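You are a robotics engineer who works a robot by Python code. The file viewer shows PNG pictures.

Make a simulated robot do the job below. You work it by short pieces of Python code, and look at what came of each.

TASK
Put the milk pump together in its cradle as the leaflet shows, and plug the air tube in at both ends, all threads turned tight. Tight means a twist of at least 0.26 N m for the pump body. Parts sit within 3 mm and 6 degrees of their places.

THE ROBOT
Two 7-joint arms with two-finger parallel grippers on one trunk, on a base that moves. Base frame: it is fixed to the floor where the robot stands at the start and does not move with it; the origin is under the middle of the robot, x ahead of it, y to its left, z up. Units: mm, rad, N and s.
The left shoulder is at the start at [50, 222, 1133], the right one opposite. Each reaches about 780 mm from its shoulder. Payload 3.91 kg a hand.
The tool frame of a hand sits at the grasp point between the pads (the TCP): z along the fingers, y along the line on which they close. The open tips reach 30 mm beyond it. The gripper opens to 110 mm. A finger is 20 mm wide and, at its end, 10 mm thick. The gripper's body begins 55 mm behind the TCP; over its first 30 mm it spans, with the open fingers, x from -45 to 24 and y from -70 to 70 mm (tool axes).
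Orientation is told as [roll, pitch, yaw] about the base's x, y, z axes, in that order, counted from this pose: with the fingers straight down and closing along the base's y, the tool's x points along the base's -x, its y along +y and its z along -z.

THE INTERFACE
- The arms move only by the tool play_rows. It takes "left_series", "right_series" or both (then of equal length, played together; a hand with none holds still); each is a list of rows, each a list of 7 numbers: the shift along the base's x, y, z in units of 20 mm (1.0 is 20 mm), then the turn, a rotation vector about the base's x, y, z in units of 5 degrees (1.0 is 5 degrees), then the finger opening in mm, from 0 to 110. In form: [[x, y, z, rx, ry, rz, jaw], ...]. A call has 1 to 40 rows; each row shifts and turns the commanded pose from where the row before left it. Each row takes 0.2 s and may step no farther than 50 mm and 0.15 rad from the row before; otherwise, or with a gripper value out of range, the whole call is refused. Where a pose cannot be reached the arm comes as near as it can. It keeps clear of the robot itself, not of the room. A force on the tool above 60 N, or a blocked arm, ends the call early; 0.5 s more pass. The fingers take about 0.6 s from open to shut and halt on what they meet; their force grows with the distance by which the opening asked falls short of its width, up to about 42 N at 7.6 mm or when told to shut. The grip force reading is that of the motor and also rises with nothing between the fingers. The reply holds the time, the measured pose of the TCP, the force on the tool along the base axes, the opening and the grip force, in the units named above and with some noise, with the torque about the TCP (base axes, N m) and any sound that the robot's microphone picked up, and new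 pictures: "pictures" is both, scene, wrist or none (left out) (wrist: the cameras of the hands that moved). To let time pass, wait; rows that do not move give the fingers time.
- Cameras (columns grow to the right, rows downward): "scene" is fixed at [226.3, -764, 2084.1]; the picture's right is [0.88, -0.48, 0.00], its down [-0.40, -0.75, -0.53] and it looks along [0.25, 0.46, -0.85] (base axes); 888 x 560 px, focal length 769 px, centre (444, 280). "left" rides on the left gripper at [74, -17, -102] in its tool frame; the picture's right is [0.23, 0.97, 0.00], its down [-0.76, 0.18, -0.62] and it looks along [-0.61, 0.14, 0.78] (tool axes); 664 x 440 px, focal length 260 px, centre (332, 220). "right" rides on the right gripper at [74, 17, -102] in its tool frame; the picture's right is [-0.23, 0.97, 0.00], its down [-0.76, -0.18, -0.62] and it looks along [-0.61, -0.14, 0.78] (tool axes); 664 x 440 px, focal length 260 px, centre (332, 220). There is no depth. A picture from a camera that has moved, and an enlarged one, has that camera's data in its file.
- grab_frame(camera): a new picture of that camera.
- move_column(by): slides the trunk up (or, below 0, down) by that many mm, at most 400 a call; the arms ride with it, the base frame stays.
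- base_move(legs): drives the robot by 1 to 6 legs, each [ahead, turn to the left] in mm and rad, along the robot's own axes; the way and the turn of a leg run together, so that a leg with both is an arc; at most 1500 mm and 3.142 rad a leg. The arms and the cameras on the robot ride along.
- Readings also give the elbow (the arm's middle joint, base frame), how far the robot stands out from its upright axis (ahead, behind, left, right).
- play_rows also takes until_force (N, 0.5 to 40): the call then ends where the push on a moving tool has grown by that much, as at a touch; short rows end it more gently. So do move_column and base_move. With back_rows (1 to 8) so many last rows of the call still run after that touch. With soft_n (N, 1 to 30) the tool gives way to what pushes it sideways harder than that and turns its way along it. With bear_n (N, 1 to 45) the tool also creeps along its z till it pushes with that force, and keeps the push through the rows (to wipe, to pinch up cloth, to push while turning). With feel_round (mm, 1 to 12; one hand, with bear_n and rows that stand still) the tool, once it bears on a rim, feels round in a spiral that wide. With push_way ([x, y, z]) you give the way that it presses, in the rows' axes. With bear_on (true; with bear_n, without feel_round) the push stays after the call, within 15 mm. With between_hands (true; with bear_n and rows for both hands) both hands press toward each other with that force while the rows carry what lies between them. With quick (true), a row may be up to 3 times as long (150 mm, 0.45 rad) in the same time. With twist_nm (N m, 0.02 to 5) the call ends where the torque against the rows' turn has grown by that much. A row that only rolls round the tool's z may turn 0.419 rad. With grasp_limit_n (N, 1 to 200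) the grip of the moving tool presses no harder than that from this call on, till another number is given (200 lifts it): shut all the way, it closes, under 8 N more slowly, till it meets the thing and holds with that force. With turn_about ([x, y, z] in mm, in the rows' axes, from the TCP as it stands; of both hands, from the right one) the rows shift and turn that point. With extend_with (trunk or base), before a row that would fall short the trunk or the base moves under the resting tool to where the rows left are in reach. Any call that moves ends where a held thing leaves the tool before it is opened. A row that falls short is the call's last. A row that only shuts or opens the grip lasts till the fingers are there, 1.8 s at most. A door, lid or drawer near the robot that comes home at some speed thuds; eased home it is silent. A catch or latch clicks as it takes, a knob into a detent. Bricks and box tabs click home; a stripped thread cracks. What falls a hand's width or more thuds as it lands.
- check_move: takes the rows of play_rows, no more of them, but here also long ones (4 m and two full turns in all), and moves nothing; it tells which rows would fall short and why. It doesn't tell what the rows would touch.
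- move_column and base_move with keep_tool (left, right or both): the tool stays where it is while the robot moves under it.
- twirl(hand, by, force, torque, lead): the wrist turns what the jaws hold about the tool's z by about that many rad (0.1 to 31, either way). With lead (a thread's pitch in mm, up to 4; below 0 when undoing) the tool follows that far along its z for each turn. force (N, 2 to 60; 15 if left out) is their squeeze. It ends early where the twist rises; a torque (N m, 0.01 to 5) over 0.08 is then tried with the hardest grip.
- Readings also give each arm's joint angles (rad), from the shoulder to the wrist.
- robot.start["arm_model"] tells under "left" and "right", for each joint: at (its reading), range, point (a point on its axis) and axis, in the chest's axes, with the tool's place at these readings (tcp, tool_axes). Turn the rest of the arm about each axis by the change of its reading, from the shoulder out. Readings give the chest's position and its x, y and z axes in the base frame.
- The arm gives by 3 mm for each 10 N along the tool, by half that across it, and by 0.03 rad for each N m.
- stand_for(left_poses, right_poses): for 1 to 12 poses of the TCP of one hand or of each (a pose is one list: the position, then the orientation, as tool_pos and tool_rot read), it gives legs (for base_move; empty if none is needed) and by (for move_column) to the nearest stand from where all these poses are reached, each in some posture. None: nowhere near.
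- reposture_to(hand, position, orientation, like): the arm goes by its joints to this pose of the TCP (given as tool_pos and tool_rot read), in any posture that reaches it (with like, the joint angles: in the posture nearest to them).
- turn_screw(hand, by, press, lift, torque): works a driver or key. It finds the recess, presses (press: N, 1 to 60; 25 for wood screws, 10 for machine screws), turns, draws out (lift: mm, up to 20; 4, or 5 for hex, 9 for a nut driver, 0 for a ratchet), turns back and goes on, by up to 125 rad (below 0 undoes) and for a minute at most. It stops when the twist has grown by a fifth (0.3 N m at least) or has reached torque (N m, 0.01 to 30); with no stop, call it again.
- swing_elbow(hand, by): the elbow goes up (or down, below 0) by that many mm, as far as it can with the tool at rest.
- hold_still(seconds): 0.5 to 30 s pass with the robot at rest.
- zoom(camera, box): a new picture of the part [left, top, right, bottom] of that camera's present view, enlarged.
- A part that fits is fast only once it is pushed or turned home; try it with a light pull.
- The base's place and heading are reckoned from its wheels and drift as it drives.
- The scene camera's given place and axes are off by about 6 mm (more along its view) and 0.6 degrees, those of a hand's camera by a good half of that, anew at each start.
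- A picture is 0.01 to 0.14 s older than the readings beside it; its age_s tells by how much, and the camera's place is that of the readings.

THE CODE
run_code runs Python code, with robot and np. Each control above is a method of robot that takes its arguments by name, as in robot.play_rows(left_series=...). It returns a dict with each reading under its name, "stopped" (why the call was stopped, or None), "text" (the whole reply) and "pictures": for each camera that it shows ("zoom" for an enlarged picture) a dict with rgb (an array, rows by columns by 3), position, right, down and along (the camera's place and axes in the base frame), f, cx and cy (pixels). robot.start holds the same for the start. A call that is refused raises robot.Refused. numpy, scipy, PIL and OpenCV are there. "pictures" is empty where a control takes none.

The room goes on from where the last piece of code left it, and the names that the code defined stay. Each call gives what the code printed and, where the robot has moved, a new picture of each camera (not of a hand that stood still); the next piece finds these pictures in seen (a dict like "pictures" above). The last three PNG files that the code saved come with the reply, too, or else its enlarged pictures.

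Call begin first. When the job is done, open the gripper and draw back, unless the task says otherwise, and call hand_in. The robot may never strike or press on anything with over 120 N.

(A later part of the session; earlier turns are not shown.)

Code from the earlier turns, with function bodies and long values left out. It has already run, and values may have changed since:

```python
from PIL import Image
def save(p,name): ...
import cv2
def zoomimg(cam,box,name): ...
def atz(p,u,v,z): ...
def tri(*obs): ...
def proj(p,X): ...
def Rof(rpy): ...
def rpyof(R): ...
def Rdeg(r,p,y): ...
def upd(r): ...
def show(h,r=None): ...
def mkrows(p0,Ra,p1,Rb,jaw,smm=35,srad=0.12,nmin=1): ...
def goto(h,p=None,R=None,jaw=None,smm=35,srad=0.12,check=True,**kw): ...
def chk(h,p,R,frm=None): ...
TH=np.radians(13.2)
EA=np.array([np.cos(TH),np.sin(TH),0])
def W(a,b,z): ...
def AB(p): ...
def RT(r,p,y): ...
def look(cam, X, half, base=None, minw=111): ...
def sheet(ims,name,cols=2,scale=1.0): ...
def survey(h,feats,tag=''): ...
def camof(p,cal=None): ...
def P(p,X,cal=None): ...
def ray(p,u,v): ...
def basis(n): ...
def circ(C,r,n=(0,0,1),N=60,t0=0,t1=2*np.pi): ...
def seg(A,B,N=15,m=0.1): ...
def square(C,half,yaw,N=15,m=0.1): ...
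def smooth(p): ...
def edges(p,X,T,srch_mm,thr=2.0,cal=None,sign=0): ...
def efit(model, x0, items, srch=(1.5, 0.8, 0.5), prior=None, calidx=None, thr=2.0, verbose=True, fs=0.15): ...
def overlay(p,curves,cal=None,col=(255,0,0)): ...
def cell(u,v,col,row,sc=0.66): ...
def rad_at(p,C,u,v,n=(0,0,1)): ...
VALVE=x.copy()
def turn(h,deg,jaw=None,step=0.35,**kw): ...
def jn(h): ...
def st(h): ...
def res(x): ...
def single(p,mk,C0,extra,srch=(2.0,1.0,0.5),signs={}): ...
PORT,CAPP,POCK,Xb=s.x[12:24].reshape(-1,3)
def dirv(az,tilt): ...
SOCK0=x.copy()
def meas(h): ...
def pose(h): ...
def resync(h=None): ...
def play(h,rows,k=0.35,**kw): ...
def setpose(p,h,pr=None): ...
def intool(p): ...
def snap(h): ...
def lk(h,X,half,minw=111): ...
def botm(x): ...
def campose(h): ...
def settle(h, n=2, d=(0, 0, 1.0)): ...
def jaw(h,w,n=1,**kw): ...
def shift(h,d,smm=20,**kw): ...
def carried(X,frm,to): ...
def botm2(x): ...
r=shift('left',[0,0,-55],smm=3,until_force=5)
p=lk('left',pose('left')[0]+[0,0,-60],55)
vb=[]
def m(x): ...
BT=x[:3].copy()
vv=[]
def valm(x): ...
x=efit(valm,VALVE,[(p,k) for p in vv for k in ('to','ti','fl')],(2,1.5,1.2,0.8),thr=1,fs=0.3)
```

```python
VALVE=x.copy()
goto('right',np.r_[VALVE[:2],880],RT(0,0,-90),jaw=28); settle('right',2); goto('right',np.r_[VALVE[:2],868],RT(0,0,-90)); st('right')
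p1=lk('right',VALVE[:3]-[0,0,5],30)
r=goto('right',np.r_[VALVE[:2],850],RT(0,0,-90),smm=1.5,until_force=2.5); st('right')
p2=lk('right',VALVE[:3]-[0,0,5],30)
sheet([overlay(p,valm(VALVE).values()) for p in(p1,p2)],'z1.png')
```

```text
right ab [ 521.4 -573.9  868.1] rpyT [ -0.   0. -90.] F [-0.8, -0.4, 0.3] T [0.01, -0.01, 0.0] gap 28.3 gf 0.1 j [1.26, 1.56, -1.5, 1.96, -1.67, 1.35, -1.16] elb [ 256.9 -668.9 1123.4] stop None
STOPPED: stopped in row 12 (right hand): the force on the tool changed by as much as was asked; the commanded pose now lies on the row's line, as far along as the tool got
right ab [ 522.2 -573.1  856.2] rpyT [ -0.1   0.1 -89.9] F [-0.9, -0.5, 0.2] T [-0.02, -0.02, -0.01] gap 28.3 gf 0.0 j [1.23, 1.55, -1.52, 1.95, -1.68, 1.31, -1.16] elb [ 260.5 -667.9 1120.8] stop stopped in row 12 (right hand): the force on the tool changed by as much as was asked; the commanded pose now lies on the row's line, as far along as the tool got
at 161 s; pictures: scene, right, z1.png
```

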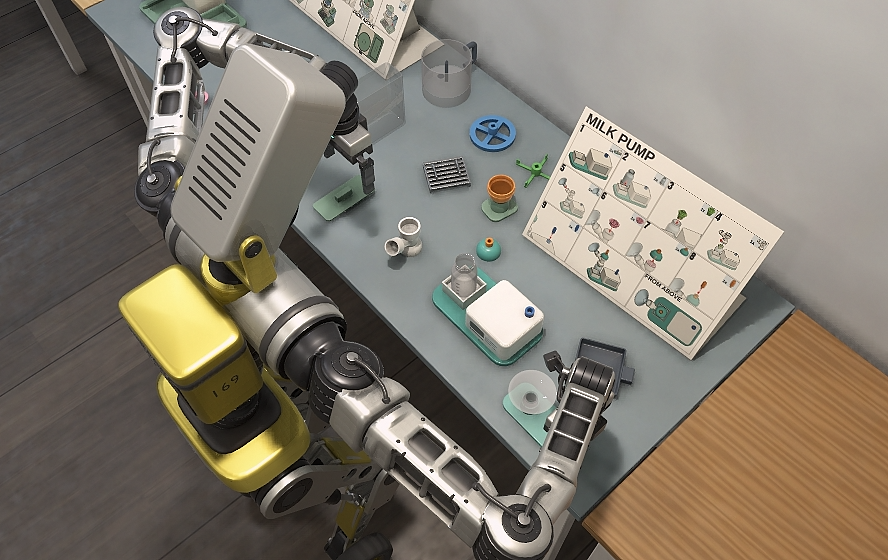

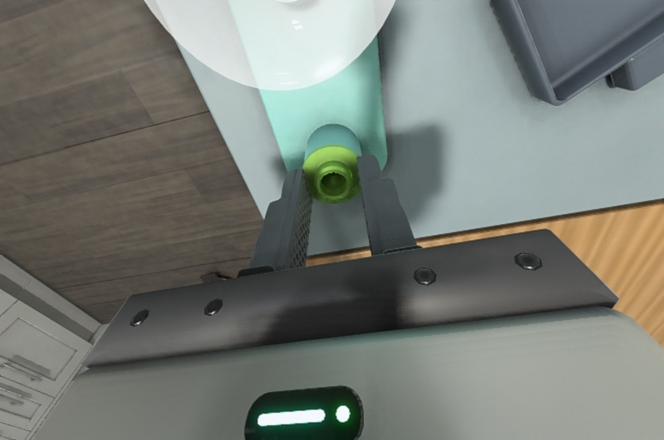

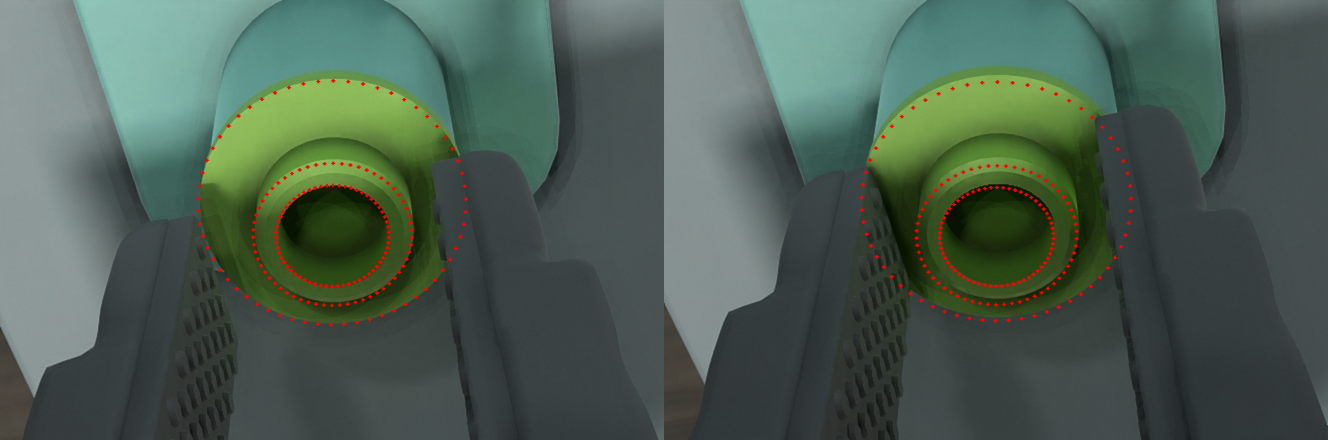

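```python
settle('right',1,(0,0,0.5)); st('right')
p,R=pose('right'); goto('right',np.r_[VALVE[:2],p[2]-0.3],RT(0,0,-90))
for i in range(3): jaw('right',0,3,grasp_limit_n=25); st('right')
gV=pose('right'); pa=lk('right',VALVE[:3]-[0,0,5],30)
shift('right',[0,0,10],smm=2.5); st('right'); pb_=lk('right',VALVE[:3]+[0,0,5],30)
sheet([overlay(pa,valm(VALVE).values()),overlay(pb_,[carried(c[0],gV,pose('right')) for c in valm(VALVE).values()])],'z1.png')
```

```text
right ab [ 521.8 -573.6  855.8] rpyT [ -0.1   0.1 -89.9] F [0.1, -0.2, 0.7] T [-0.02, 0.03, -0.03] gap 28.3 gf 0.0 j [1.23, 1.55, -1.52, 1.95, -1.68, 1.31, -1.16] elb [ 260.5 -667.9 1120.8] stop None
right ab [ 521.6 -574.6  855.6] rpyT [ -0.    0.  -89.9] F [0.4, 0.0, 1.9] T [-0.02, -0.06, -0.01] gap 20.1 gf 25.0 j [1.23, 1.54, -1.51, 1.95, -1.69, 1.32, -1.16] elb [ 260.  -672.  1117.7] stop None
right ab [ 521.6 -574.6  855.6] rpyT [ -0.    0.  -89.9] F [0.1, -0.3, 2.5] T [-0.04, -0.06, -0.01] gap 20.1 gf 24.8 j [1.23, 1.55, -1.51, 1.95, -1.69, 1.32, -1.16] elb [ 260.  -672.  1117.7] stop None
right ab [ 521.6 -574.6  855.6] rpyT [ -0.    0.  -89.9] F [-1.2, 0.4, 2.7] T [-0.01, -0.03, -0.01] gap 20.1 gf 24.4 j [1.23, 1.55, -1.51, 1.95, -1.69, 1.32, -1.16] elb [ 260.  -672.  1117.7] stop None
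right ab [ 521.6 -574.4  865.3] rpyT [ -0.1  -0.1 -89.9] F [0.0, -0.4, 0.2] T [0.02, 0.05, 0.0] gap 20.0 gf 25.0 j [1.24, 1.55, -1.5, 1.96, -1.67, 1.35, -1.16] elb [ 259.8 -669.2 1121.6] stop None
at 166 s; pictures: scene, right, z1.png
```

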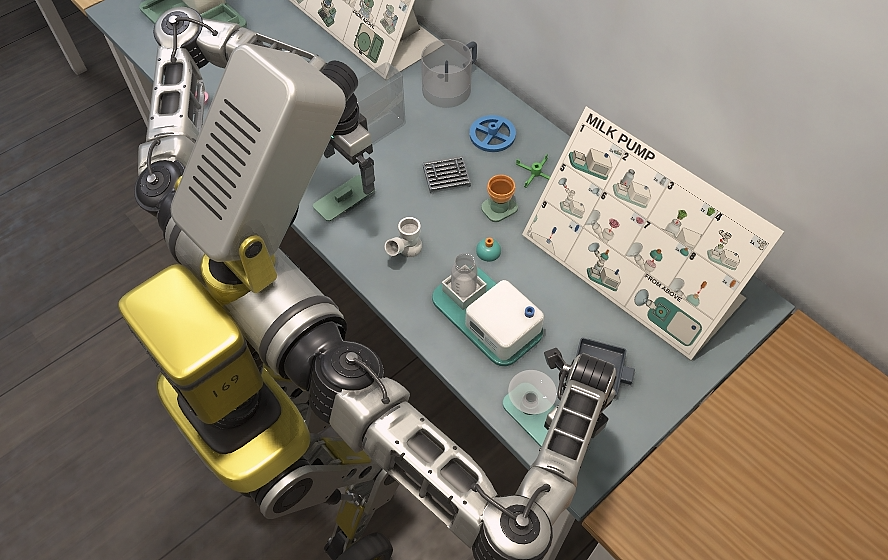

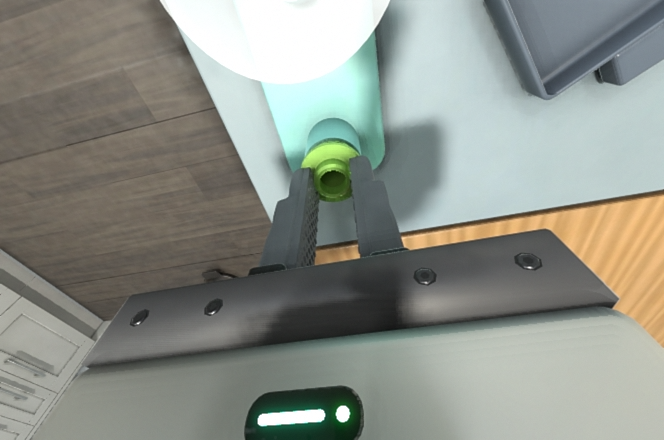

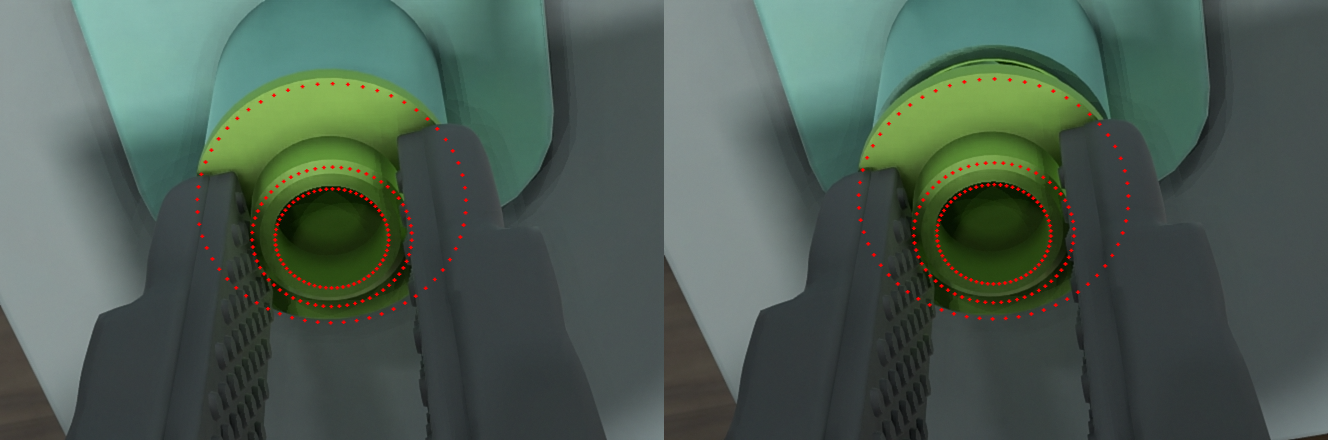

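```python
shift('right',[0,0,35],smm=6,until_force=6); shift('right',[0,0,105],smm=30)
goto('right',np.r_[BT[:2],1005],RT(0,0,-90),smm=25); st('right')
goto('right',np.r_[BT[:2],978],RT(0,0,-90),smm=15); settle('right',2); st('right')
p=lk('right',BT+[0,0,15],45)
Image.fromarray(cv2.resize(overlay(p,[circ(BT,18.5)]+[carried(c[0],gV,pose('right')) for c in valm(VALVE).values()]),None,fx=2,fy=2)).save('z1.png')
q=robot.zoom(camera='scene',box=[400,215,548,308])['pictures']['zoom'];save(q,'z2.png')
```

```text
right ab [ 598.9 -221.7 1004.8] rpyT [  0.  -0. -90.] F [0.2, 0.2, -0.1] T [-0.02, -0.04, 0.01] gap 20.0 gf 24.9 j [1.6, 0.48, -1.4, 1.78, -1.51, 1.75, -0.26] elb [ 505.2 -492.6 1140. ] stop None
right ab [ 598.4 -221.8  977.1] rpyT [  0.1   0.  -89.9] F [-1.1, -1.0, -1.0] T [0.0, -0.03, 0.0] gap 20.0 gf 24.9 j [1.55, 0.48, -1.42, 1.8, -1.56, 1.71, -0.26] elb [ 505.1 -489.2 1129.1] stop None
at 174 s; pictures: scene, right, z1.png, z2.png
```

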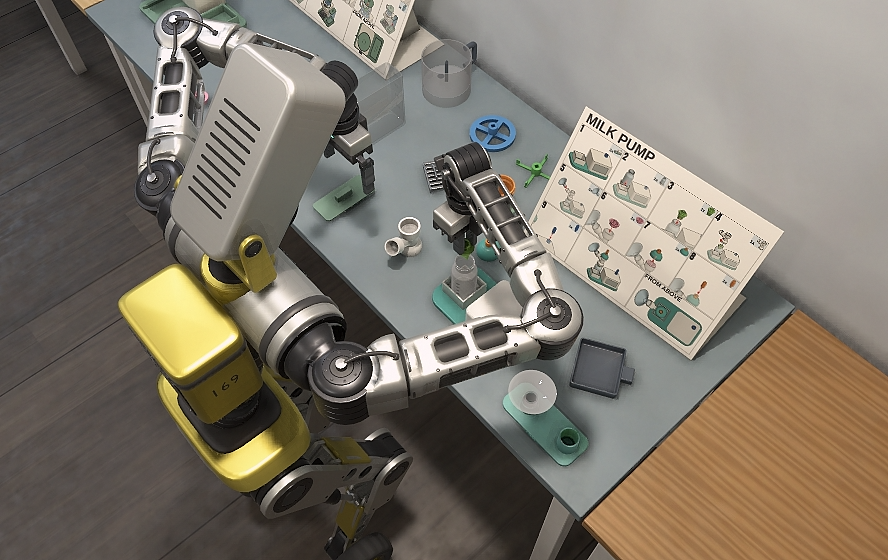

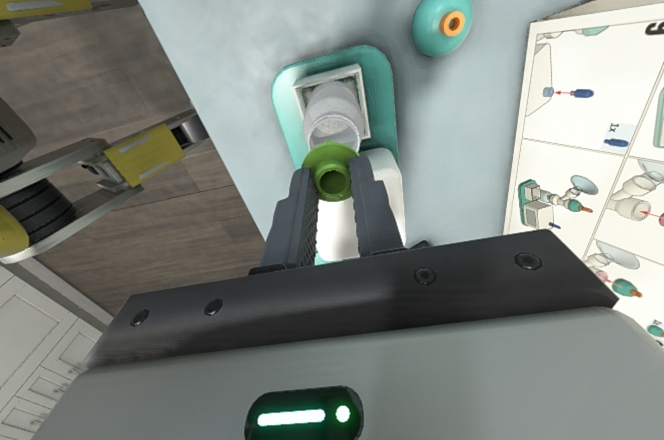

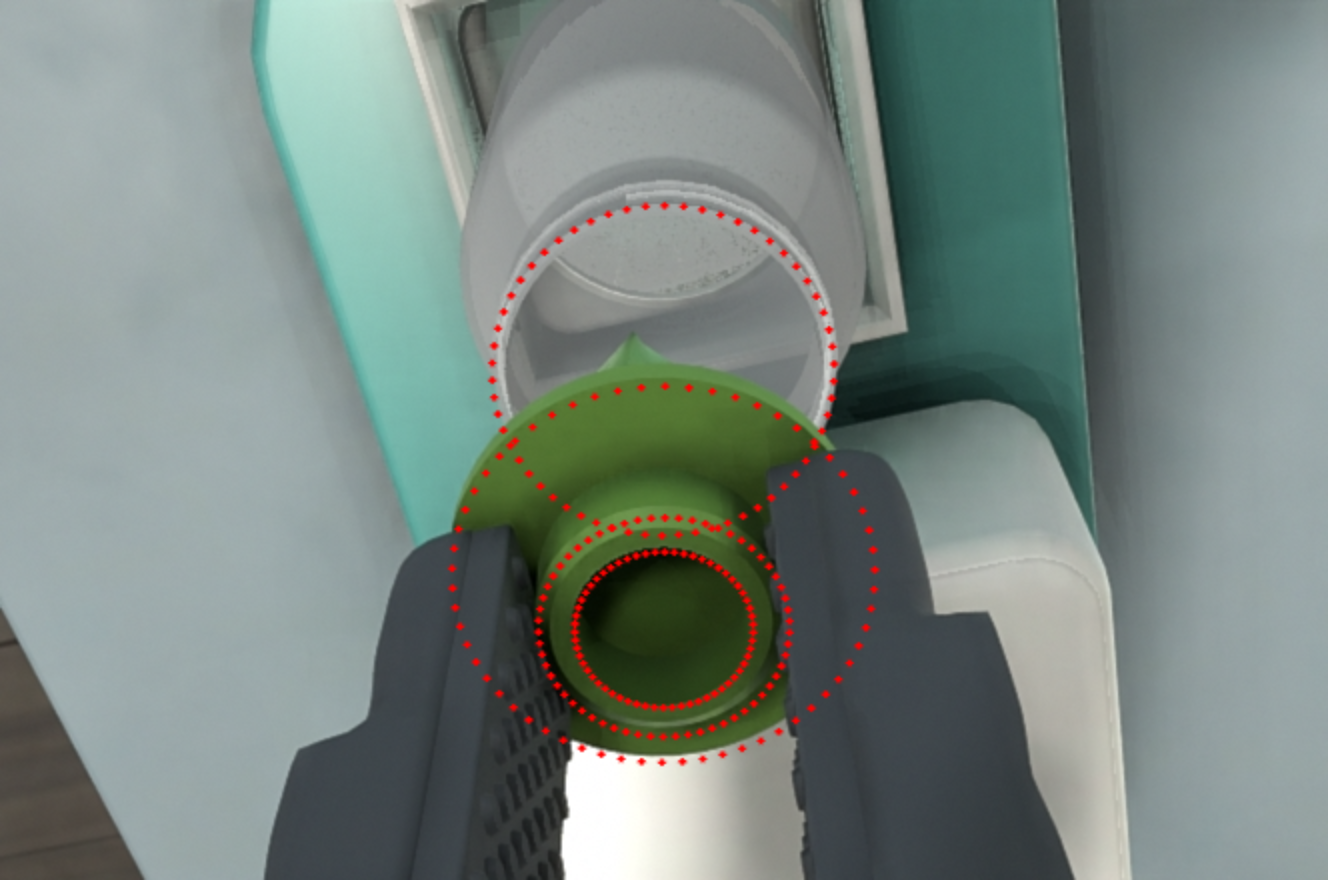

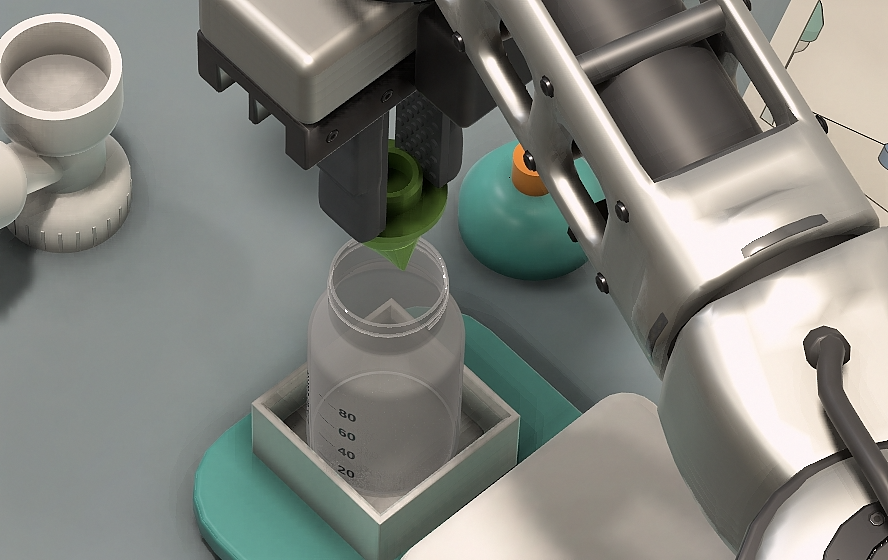

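```python
goto('right',np.r_[BT[:2],950]+W(0,-0.4,0),RT(0,0,-90),smm=5,until_force=3); st('right')
r=shift('right',[0,0,-22],smm=1.5,until_force=3); st('right')
p=lk('right',BT+[0,0,5],35); save(p,'z1.png')
q=robot.zoom(camera='scene',box=[400,215,548,308])['pictures']['zoom'];save(q,'z2.png')
```

```text
right ab [ 598.7 -222.8  950.2] rpyT [ -0.   0. -90.] F [-1.2, -0.7, -0.1] T [0.02, 0.0, -0.01] gap 20.0 gf 25.1 j [1.5, 0.49, -1.46, 1.81, -1.61, 1.66, -0.26] elb [ 504.  -494.5 1116.4] stop None
STOPPED: stopped in row 14 (right hand): the force on the tool changed by as much as was asked; the commanded pose now lies on the row's line, as far along as the tool got
right ab [ 598.2 -223.6  933.5] rpyT [  0.1   0.  -89.9] F [-1.0, 0.0, 1.0] T [0.01, 0.01, 0.03] gap 20.0 gf 25.0 j [1.47, 0.49, -1.48, 1.81, -1.64, 1.64, -0.26] elb [ 504.6 -495.2 1107.8] stop stopped in row 14 (right hand): the force on the tool changed by as much as was asked; the commanded pose now lies on the row's line, as far along as the tool got
at 179 s; pictures: scene, right, z1.png, z2.png
```

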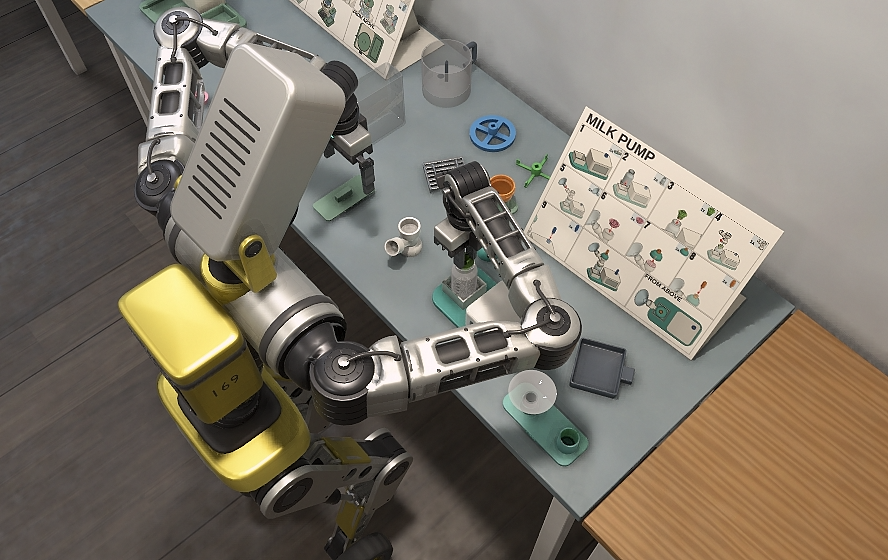

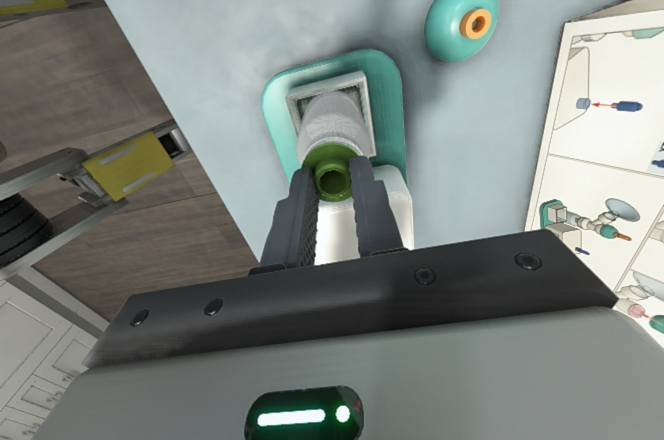

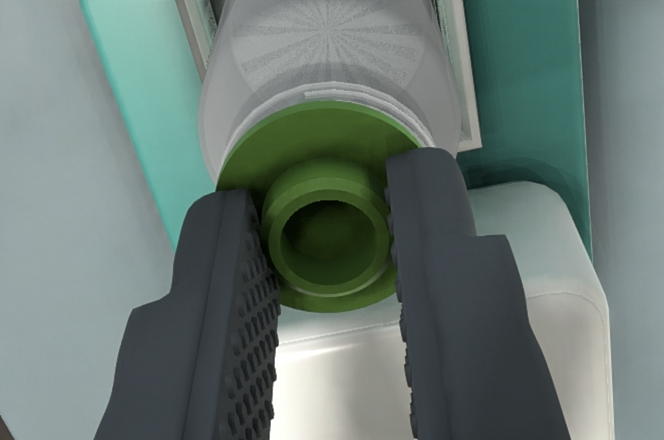

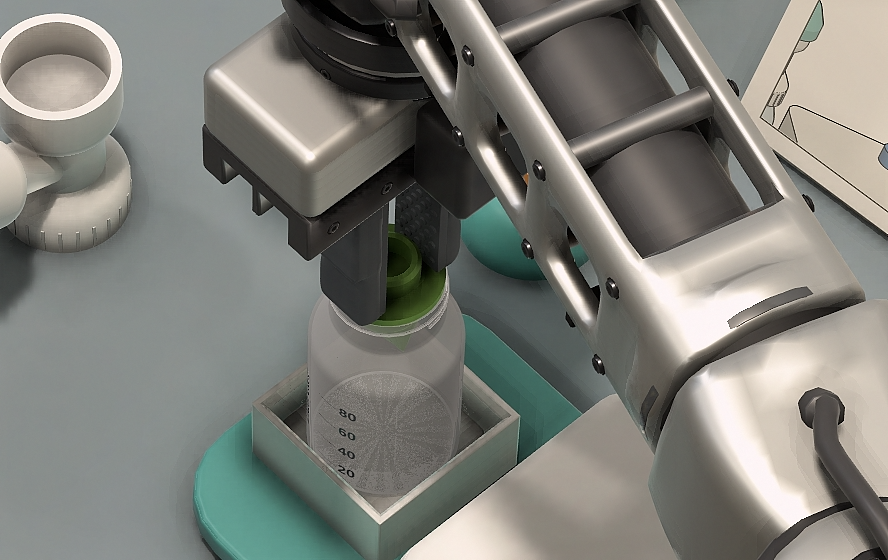

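```python
for i in range(4):
    shift('right',[0,0,-1.2],smm=1); st('right')
shift('right',[0,0,4.5],smm=1.5); st('right')
jaw('right',40,2); shift('right',[0,0,35],smm=10); st('right')
VB=VALVE.copy(); VB[:3]=BT+[0,0,10]; VB[5]=BT[2]+2.5
vv=[]
for yw in(-90,-10,-170):
    if yw==-170: goto('right',None,RT(0,0,-90))
    goto('right',np.r_[BT[:2],965],RT(0,0,yw),jaw=70) ; settle('right',1); vv.append(lk('right',BT,30))
x=efit(valm,VB,[(p,k) for p in vv for k in ('ti','fl')],(1.5,1.2,0.8),thr=1,fs=0.3); print('valve',AB(x[:3]),x[3:]); VB=x.copy()
sheet([overlay(p,valm(x).values()) for p in vv],'z2.png')
```

```text
right ab [ 598.2 -223.6  932.7] rpyT [  0.1   0.  -89.9] F [0.0, -0.5, 2.5] T [-0.03, -0.08, 0.01] gap 20.0 gf 24.6 j [1.47, 0.49, -1.48, 1.81, -1.65, 1.64, -0.26] elb [ 504.6 -495.2 1107.8] stop None
right ab [ 598.2 -223.6  932.2] rpyT [  0.2  -0.  -90. ] F [0.3, -0.7, 4.7] T [-0.03, -0.07, -0.01] gap 20.0 gf 24.3 j [1.47, 0.49, -1.48, 1.81, -1.65, 1.63, -0.26] elb [ 504.6 -495.2 1107.8] stop None
right ab [ 598.2 -223.5  931.8] rpyT [  0.2  -0.  -90. ] F [-0.3, -1.4, 6.4] T [-0.02, -0.04, 0.01] gap 20.0 gf 24.7 j [1.47, 0.49, -1.48, 1.81, -1.65, 1.63, -0.26] elb [ 504.6 -495.2 1107.8] stop None
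right ab [ 598.1 -223.4  931.4] rpyT [  0.2   0.  -90. ] F [-0.8, -0.4, 7.2] T [-0.02, -0.01, 0.01] gap 20.0 gf 24.6 j [1.47, 0.49, -1.48, 1.81, -1.65, 1.63, -0.26] elb [ 504.6 -495.2 1107.8] stop None
right ab [ 598.1 -223.4  935. ] rpyT [  0.2   0.  -90. ] F [-0.7, 0.7, 1.2] T [0.0, -0.02, -0.01] gap 20.0 gf 25.1 j [1.47, 0.49, -1.48, 1.81, -1.65, 1.64, -0.26] elb [ 504.6 -495.2 1107.8] stop None
right ab [ 598.  -223.4  969.1] rpyT [  0.1   0.1 -90. ] F [-0.4, -0.7, -0.5] T [-0.01, 0.02, 0.05] gap 40.1 gf 0.1 j [1.53, 0.49, -1.43, 1.8, -1.58, 1.69, -0.26] elb [ 504.7 -494.3 1123.2] stop None
efit n/med mm [(60, 0.13), (60, 0.14), (60, 0.27), (60, 0.28), (60, 0.18), (60, 0.13)]
valve [ 597.8 -221.3  911.6] [-1034020.9        7.4      902.8       18.5]
at 195 s; pictures: scene, right, z2.png
```

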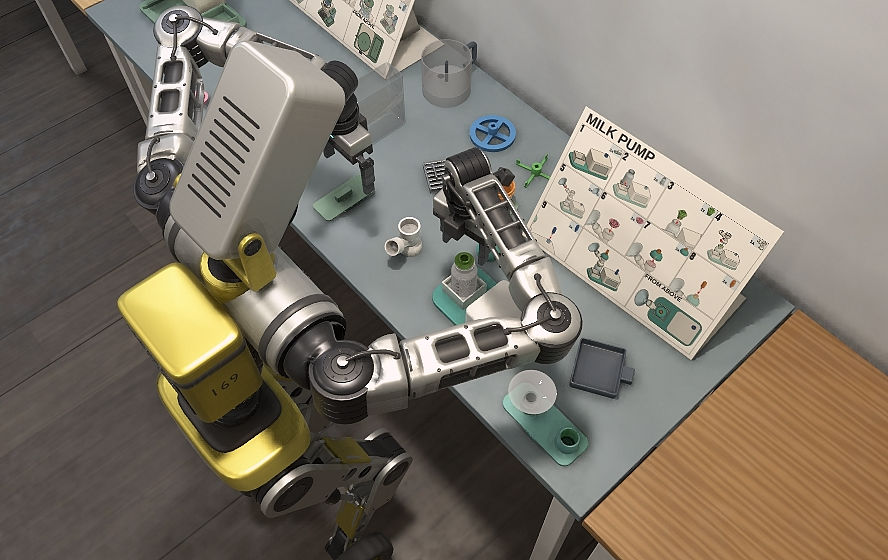

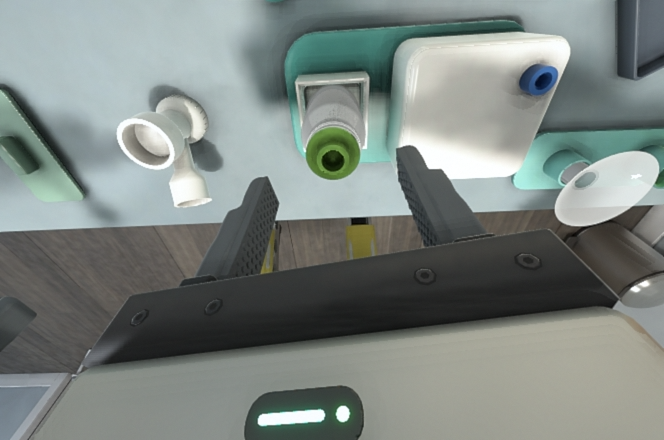

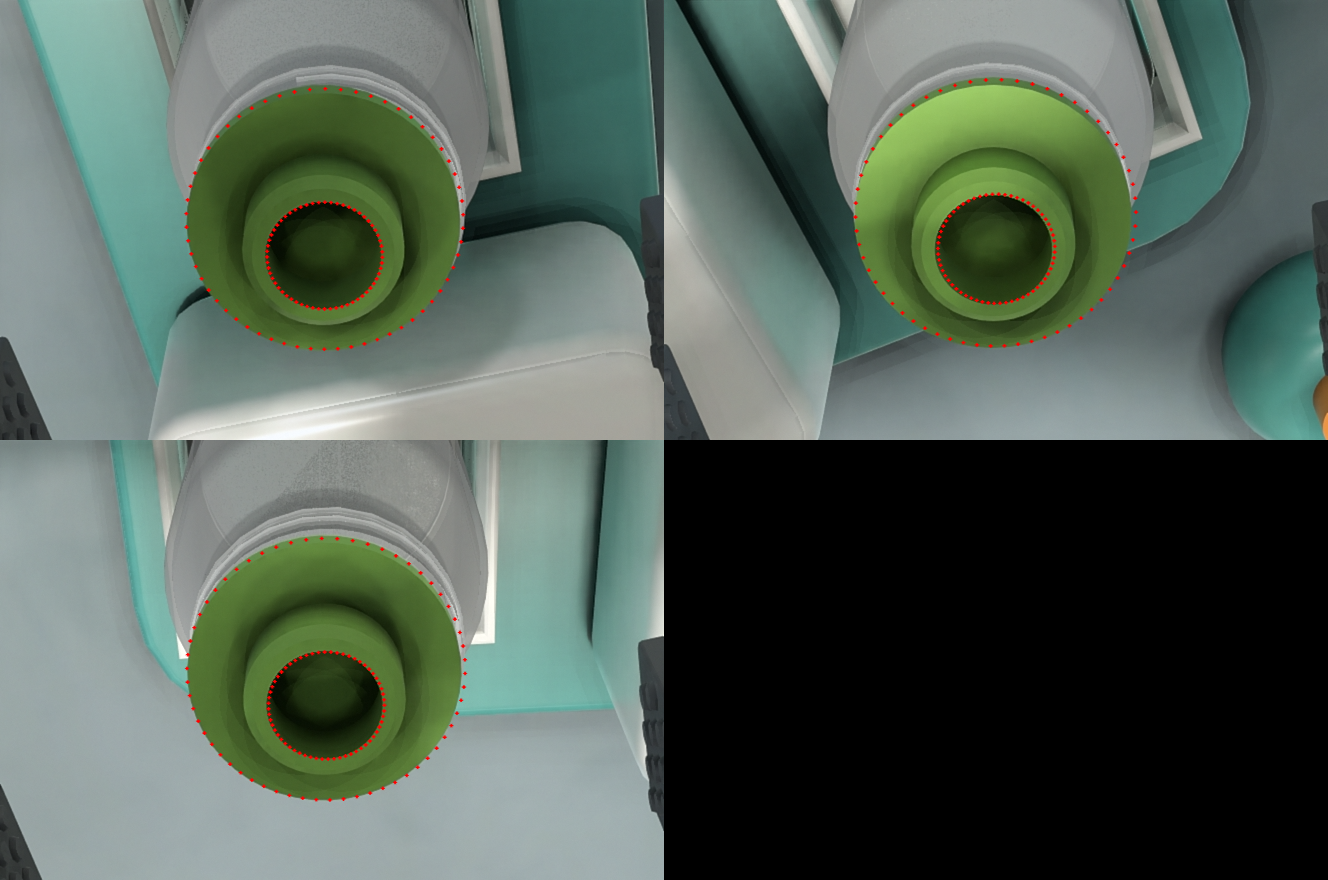

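```python
goto('right',np.r_[BT[:2],1000],RT(0,0,-90)); goto('right',W(520,-500,1020),RT(0,0,-90)); st('right')
resync('left')
AZ=np.degrees(SOCK0[3]/100-TH)%360; print(AZ)
def bodym(x):
    # cup-top centre(3), azimuth(1/100 rad, base), socket r, dz, tilt(1/100)
    az=x[3]/100; n=dirv(az,x[6]/100); K=x[:3]+np.array([x[4]*np.cos(az),x[4]*np.sin(az),x[5]])
    return {'o':circ(x[:3],22.4),'i':circ(x[:3],18.6),'so':circ(K,16.6,n),'si':circ(K,13.5,n)}
vv=[]
for yw,da in((AZ-180+70,0),(AZ-180-60,0),(AZ-180,-15),(AZ-180,0)):
    goto('left',np.r_[Xb[:2],935]+da*EA,RT(0,0,yw),jaw=110); settle('left',1); vv.append(lk('left',Xb+W(-25,-8,-10),55))
x=efit(bodym,[*Xb,SOCK0[3],60.5,1,SOCK0[4]],[(p,k,s_) for p in vv for k,s_ in(('o',1),('i',-1),('so',1),('si',-1))],(1.5,1.2,0.8),fs=0.3); print(AB(x[:3]),np.degrees(x[3]/100-TH),x[4:6],np.degrees(x[6]/100)); BODY=x.copy()
sheet([overlay(p,bodym(x).values()) for p in vv],'z1.png')
```

```text
right ab [ 519.9 -499.6 1019.9] rpyT [ -0.    0.  -89.9] F [-0.6, -0.2, 0.0] T [0.02, 0.01, 0.0] gap 70.1 gf 0.1 j [1.48, 1.43, -1.19, 2.12, -1.43, 1.82, -0.87] elb [ 297.1 -666.2 1136. ] stop None
196.45274003634916
efit n/med mm [(60, 0.26), (60, 0.39), (38, 0.4), (60, 0.32), (31, 0.6), (42, 0.69), (54, 0.15), (58, 0.46), (47, 0.47), (50, 0.63), (44, 0.37), (53, 0.27), (60, 0.19), (60, 0.22), (22, 0.38), (54, 0.58)]
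[594.5 -64.3 855.1] -163.45075104225018 [60.9  2.1] 51.975049320517975
at 213 s; pictures: scene, right, left, z1.png
```

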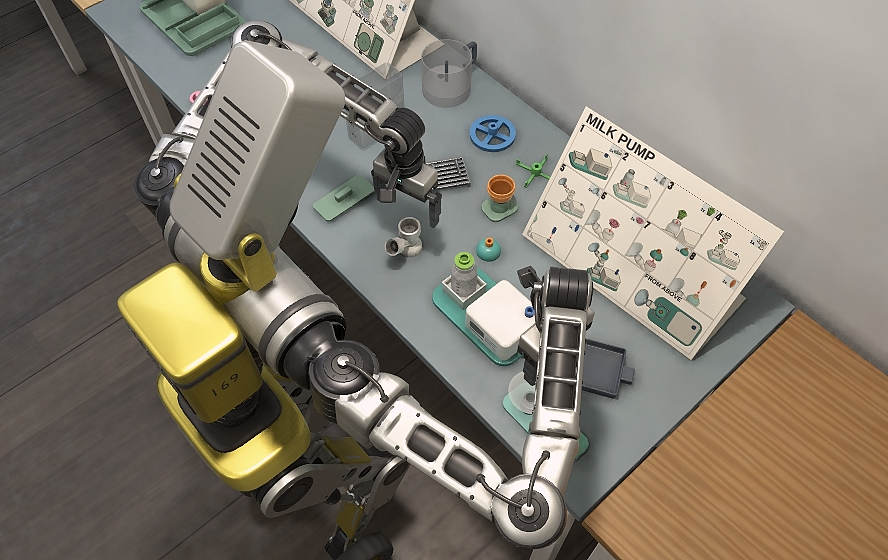

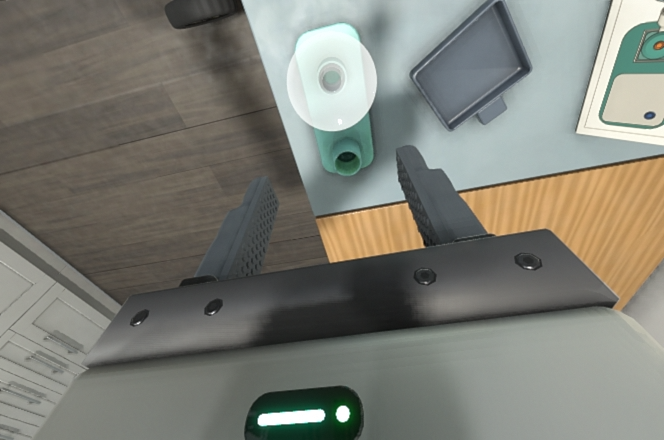

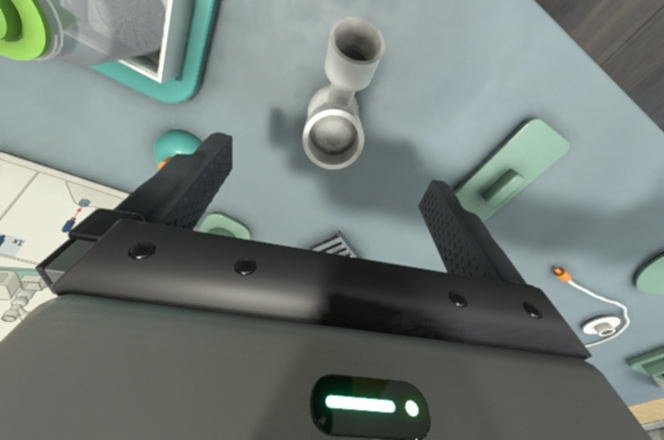

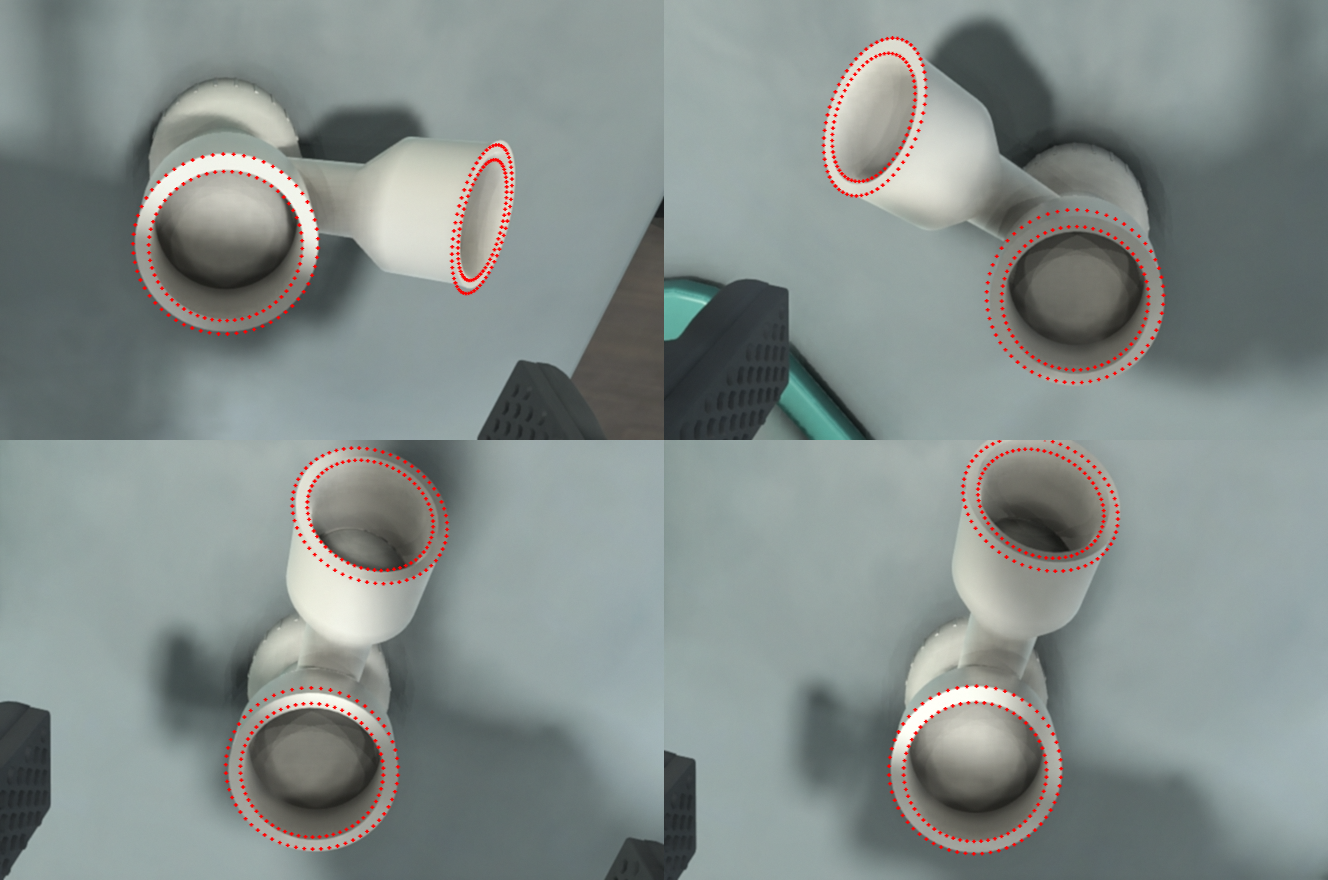

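```python
BODY[:3]=(BODY[:3]+Xb)/2
YB=np.degrees(BODY[3]/100-TH)%360-180; print(YB)
goto('left',np.r_[BODY[:2],895],RT(0,0,YB),jaw=62); settle('left',2)
goto('left',np.r_[BODY[:2],858],RT(0,0,YB),smm=8,until_force=4); st('left')
jaw('left',49,2); jaw('left',0,6,grasp_limit_n=42); st('left')
gB=pose('left'); pa=lk('left',BODY[:3]+W(-20,-6,-10),55)
shift('left',[0,0,10],smm=2.5); st('left'); pb_=lk('left',BODY[:3]+W(-20,-6,0),55)
sheet([overlay(pa,bodym(BODY).values()),overlay(pb_,[carried(c[0],gB,pose('left')) for c in bodym(BODY).values()])],'z1.png')
```

```text
16.549248957749825
left ab [594.5 -64.3 857.8] rpyT [-0.   0.1 16.6] F [-0.6, -0.2, -0.9] T [-0.04, -0.01, 0.01] gap 61.8 gf 0.0 j [1.61, 0.49, -1.9, 1.8, -1.61, 1.26, -1.54] elb [ 506.3  195.  1133.5] stop None
left ab [594.5 -64.3 857.8] rpyT [-0.   0.1 16.6] F [0.3, -1.1, 0.1] T [0.0, 0.02, -0.01] gap 43.1 gf 41.7 j [1.61, 0.49, -1.9, 1.8, -1.61, 1.26, -1.54] elb [ 507.8  194.6 1137. ] stop None
left ab [594.4 -64.3 868. ] rpyT [-0.   0.1 16.7] F [-0.2, 0.6, 0.2] T [-0.01, 0.01, 0.0] gap 43.1 gf 42.0 j [1.62, 0.49, -1.88, 1.81, -1.59, 1.28, -1.54] elb [ 506.1  195.3 1142.9] stop None
at 220 s; pictures: scene, left, z1.png
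```

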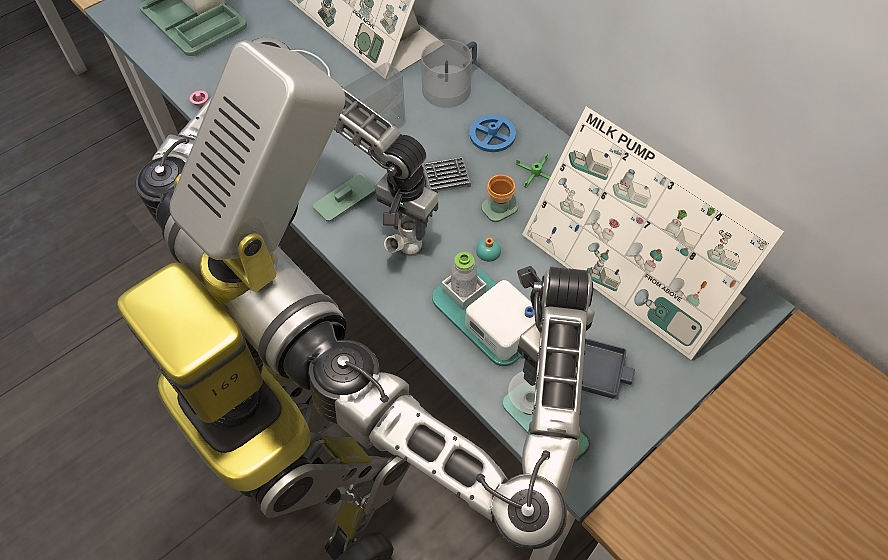

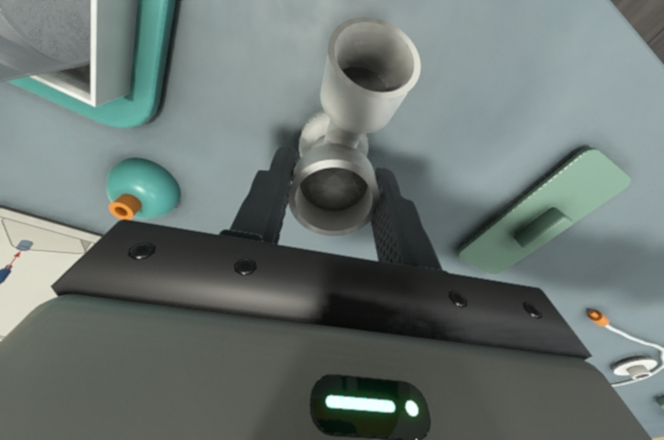

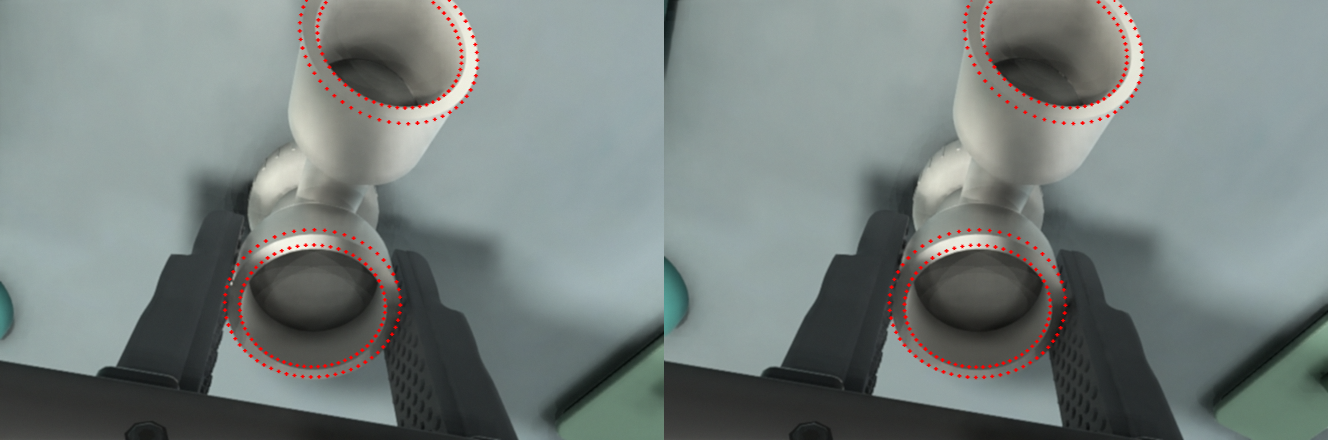

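```python
shift('left',[0,0,172],smm=25)
for yw in(100,180,262):
    goto('left',None,RT(0,0,yw),srad=0.14)
st('left')
AX=(BT[:2]+VB[:2]+POCK[:2])/3; print(AB(np.r_[AX,0]))
goto('left',np.r_[AX,1040],RT(0,0,268),smm=20); st('left')
goto('left',np.r_[AX,1003],RT(0,0,270),smm=10); settle('left',3); goto('left',np.r_[AX,1001],RT(0,0,270)); st('left')
p=lk('left',np.r_[AX,945],55)
bb=[carried(c[0],gB,pose('left')) for c in bodym(BODY).values()]
sheet([p,overlay(p,bb+[circ(BT,18.5)])],'z1.png')
q=robot.zoom(camera='scene',box=[395,195,543,288])['pictures']['zoom'];save(q,'z2.png')
```

```text
left ab [ 594.9  -64.9 1041. ] rpyT [ -0.    0.1 -97.9] F [0.5, -0.3, -0.6] T [-0.02, 0.01, 0.02] gap 43.1 gf 41.8 j [2.37, 0.35, -2.24, 1.78, -0.85, 1.19, 2.46] elb [ 439.5  159.4 1327.6] stop None
[ 598.4 -221.9    0. ]
left ab [ 598.3 -222.2 1039.6] rpyT [  0.   -0.1 -92. ] F [-1.1, 0.0, -1.0] T [0.02, 0.01, 0.02] gap 43.1 gf 42.2 j [2.26, -0.11, -2.11, 1.37, -0.73, 1.24, 2.67] elb [ 467.2   25.5 1307.4] stop None
left ab [ 598.1 -221.4 1000.8] rpyT [  0.    0.1 -90.1] F [0.3, 0.8, -0.3] T [0.0, 0.0, -0.01] gap 43.1 gf 42.0 j [2.21, -0.13, -2.16, 1.4, -0.76, 1.15, 2.72] elb [ 476.6   18.6 1294.5] stop None
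at 235 s; pictures: scene, left, z1.png, z2.png
```

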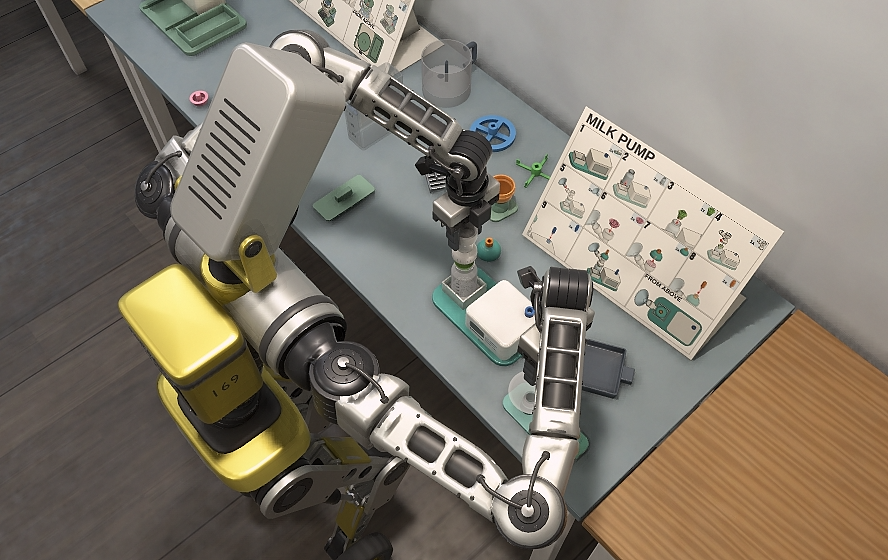

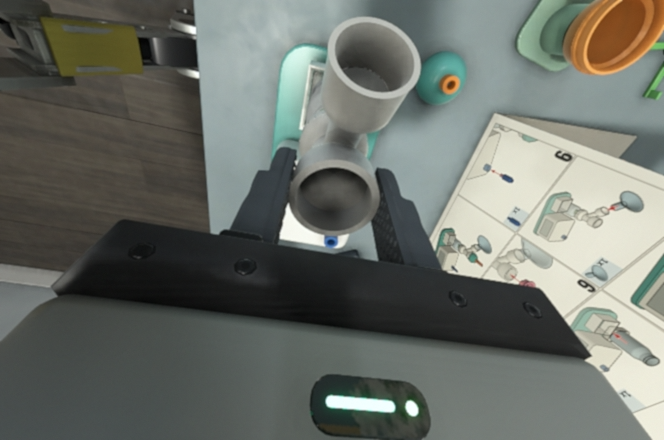

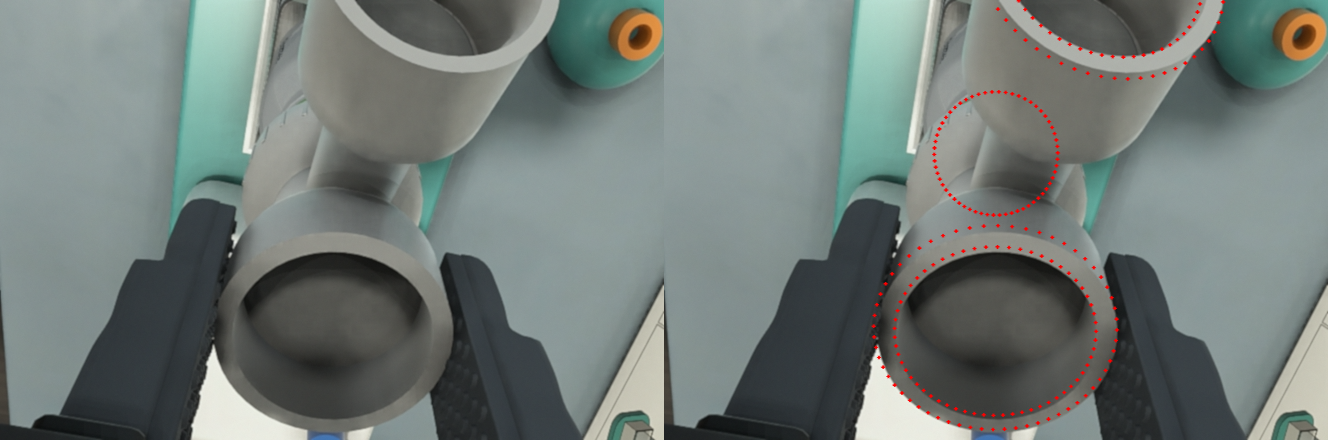

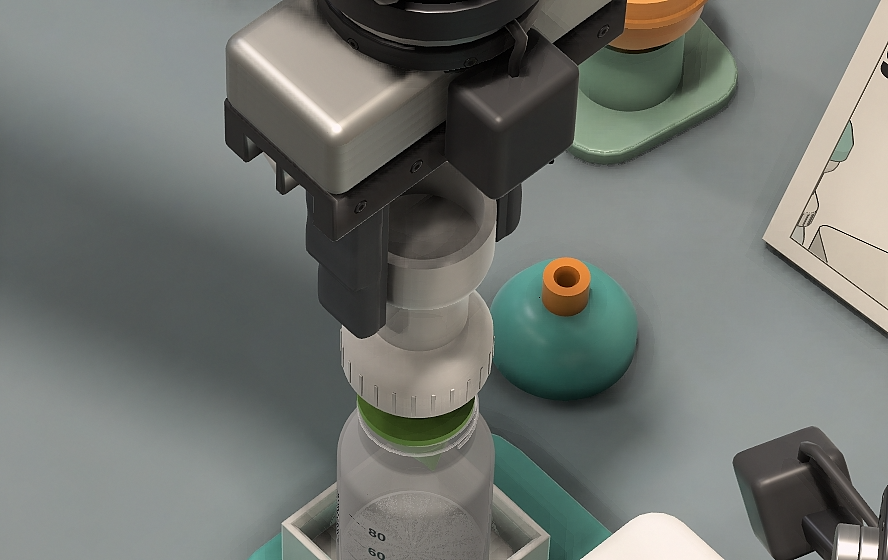

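```python
goto('right',W(540,-480,1020),RT(0,0,-10)); st('right')
r=chk('right',W(600,-385,965),RT(65,0,0))
goto('right',W(600,-385,965),RT(65,0,0),jaw=80); settle('right',1); st('right')
p=lk('right',np.r_[AX,925],70); save(p,'z1.png')
```

```text
right ab [ 540.3 -479.5 1020. ] rpyT [-0.  -0.  -9.9] F [0.2, 0.5, 0.2] T [-0.04, 0.01, -0.02] gap 70.1 gf 0.1 j [1.43, 1.31, -1.14, 2.07, -1.46, 1.85, -2.21] elb [ 326.  -656.8 1130. ] stop None
every row is in reach
right ab [ 599.1 -384.4  964.9] rpyT [64.9  0.3 -0.2] F [0.0, -0.7, 0.4] T [0.03, 0.0, 0.02] gap 80.1 gf 0.1 j [0.8, 1.23, -0.91, 1.69, -0.7, 1.2, -3.01] elb [ 323.7 -650.5 1062.1] stop None
at 241 s; pictures: scene, right, z1.png
```

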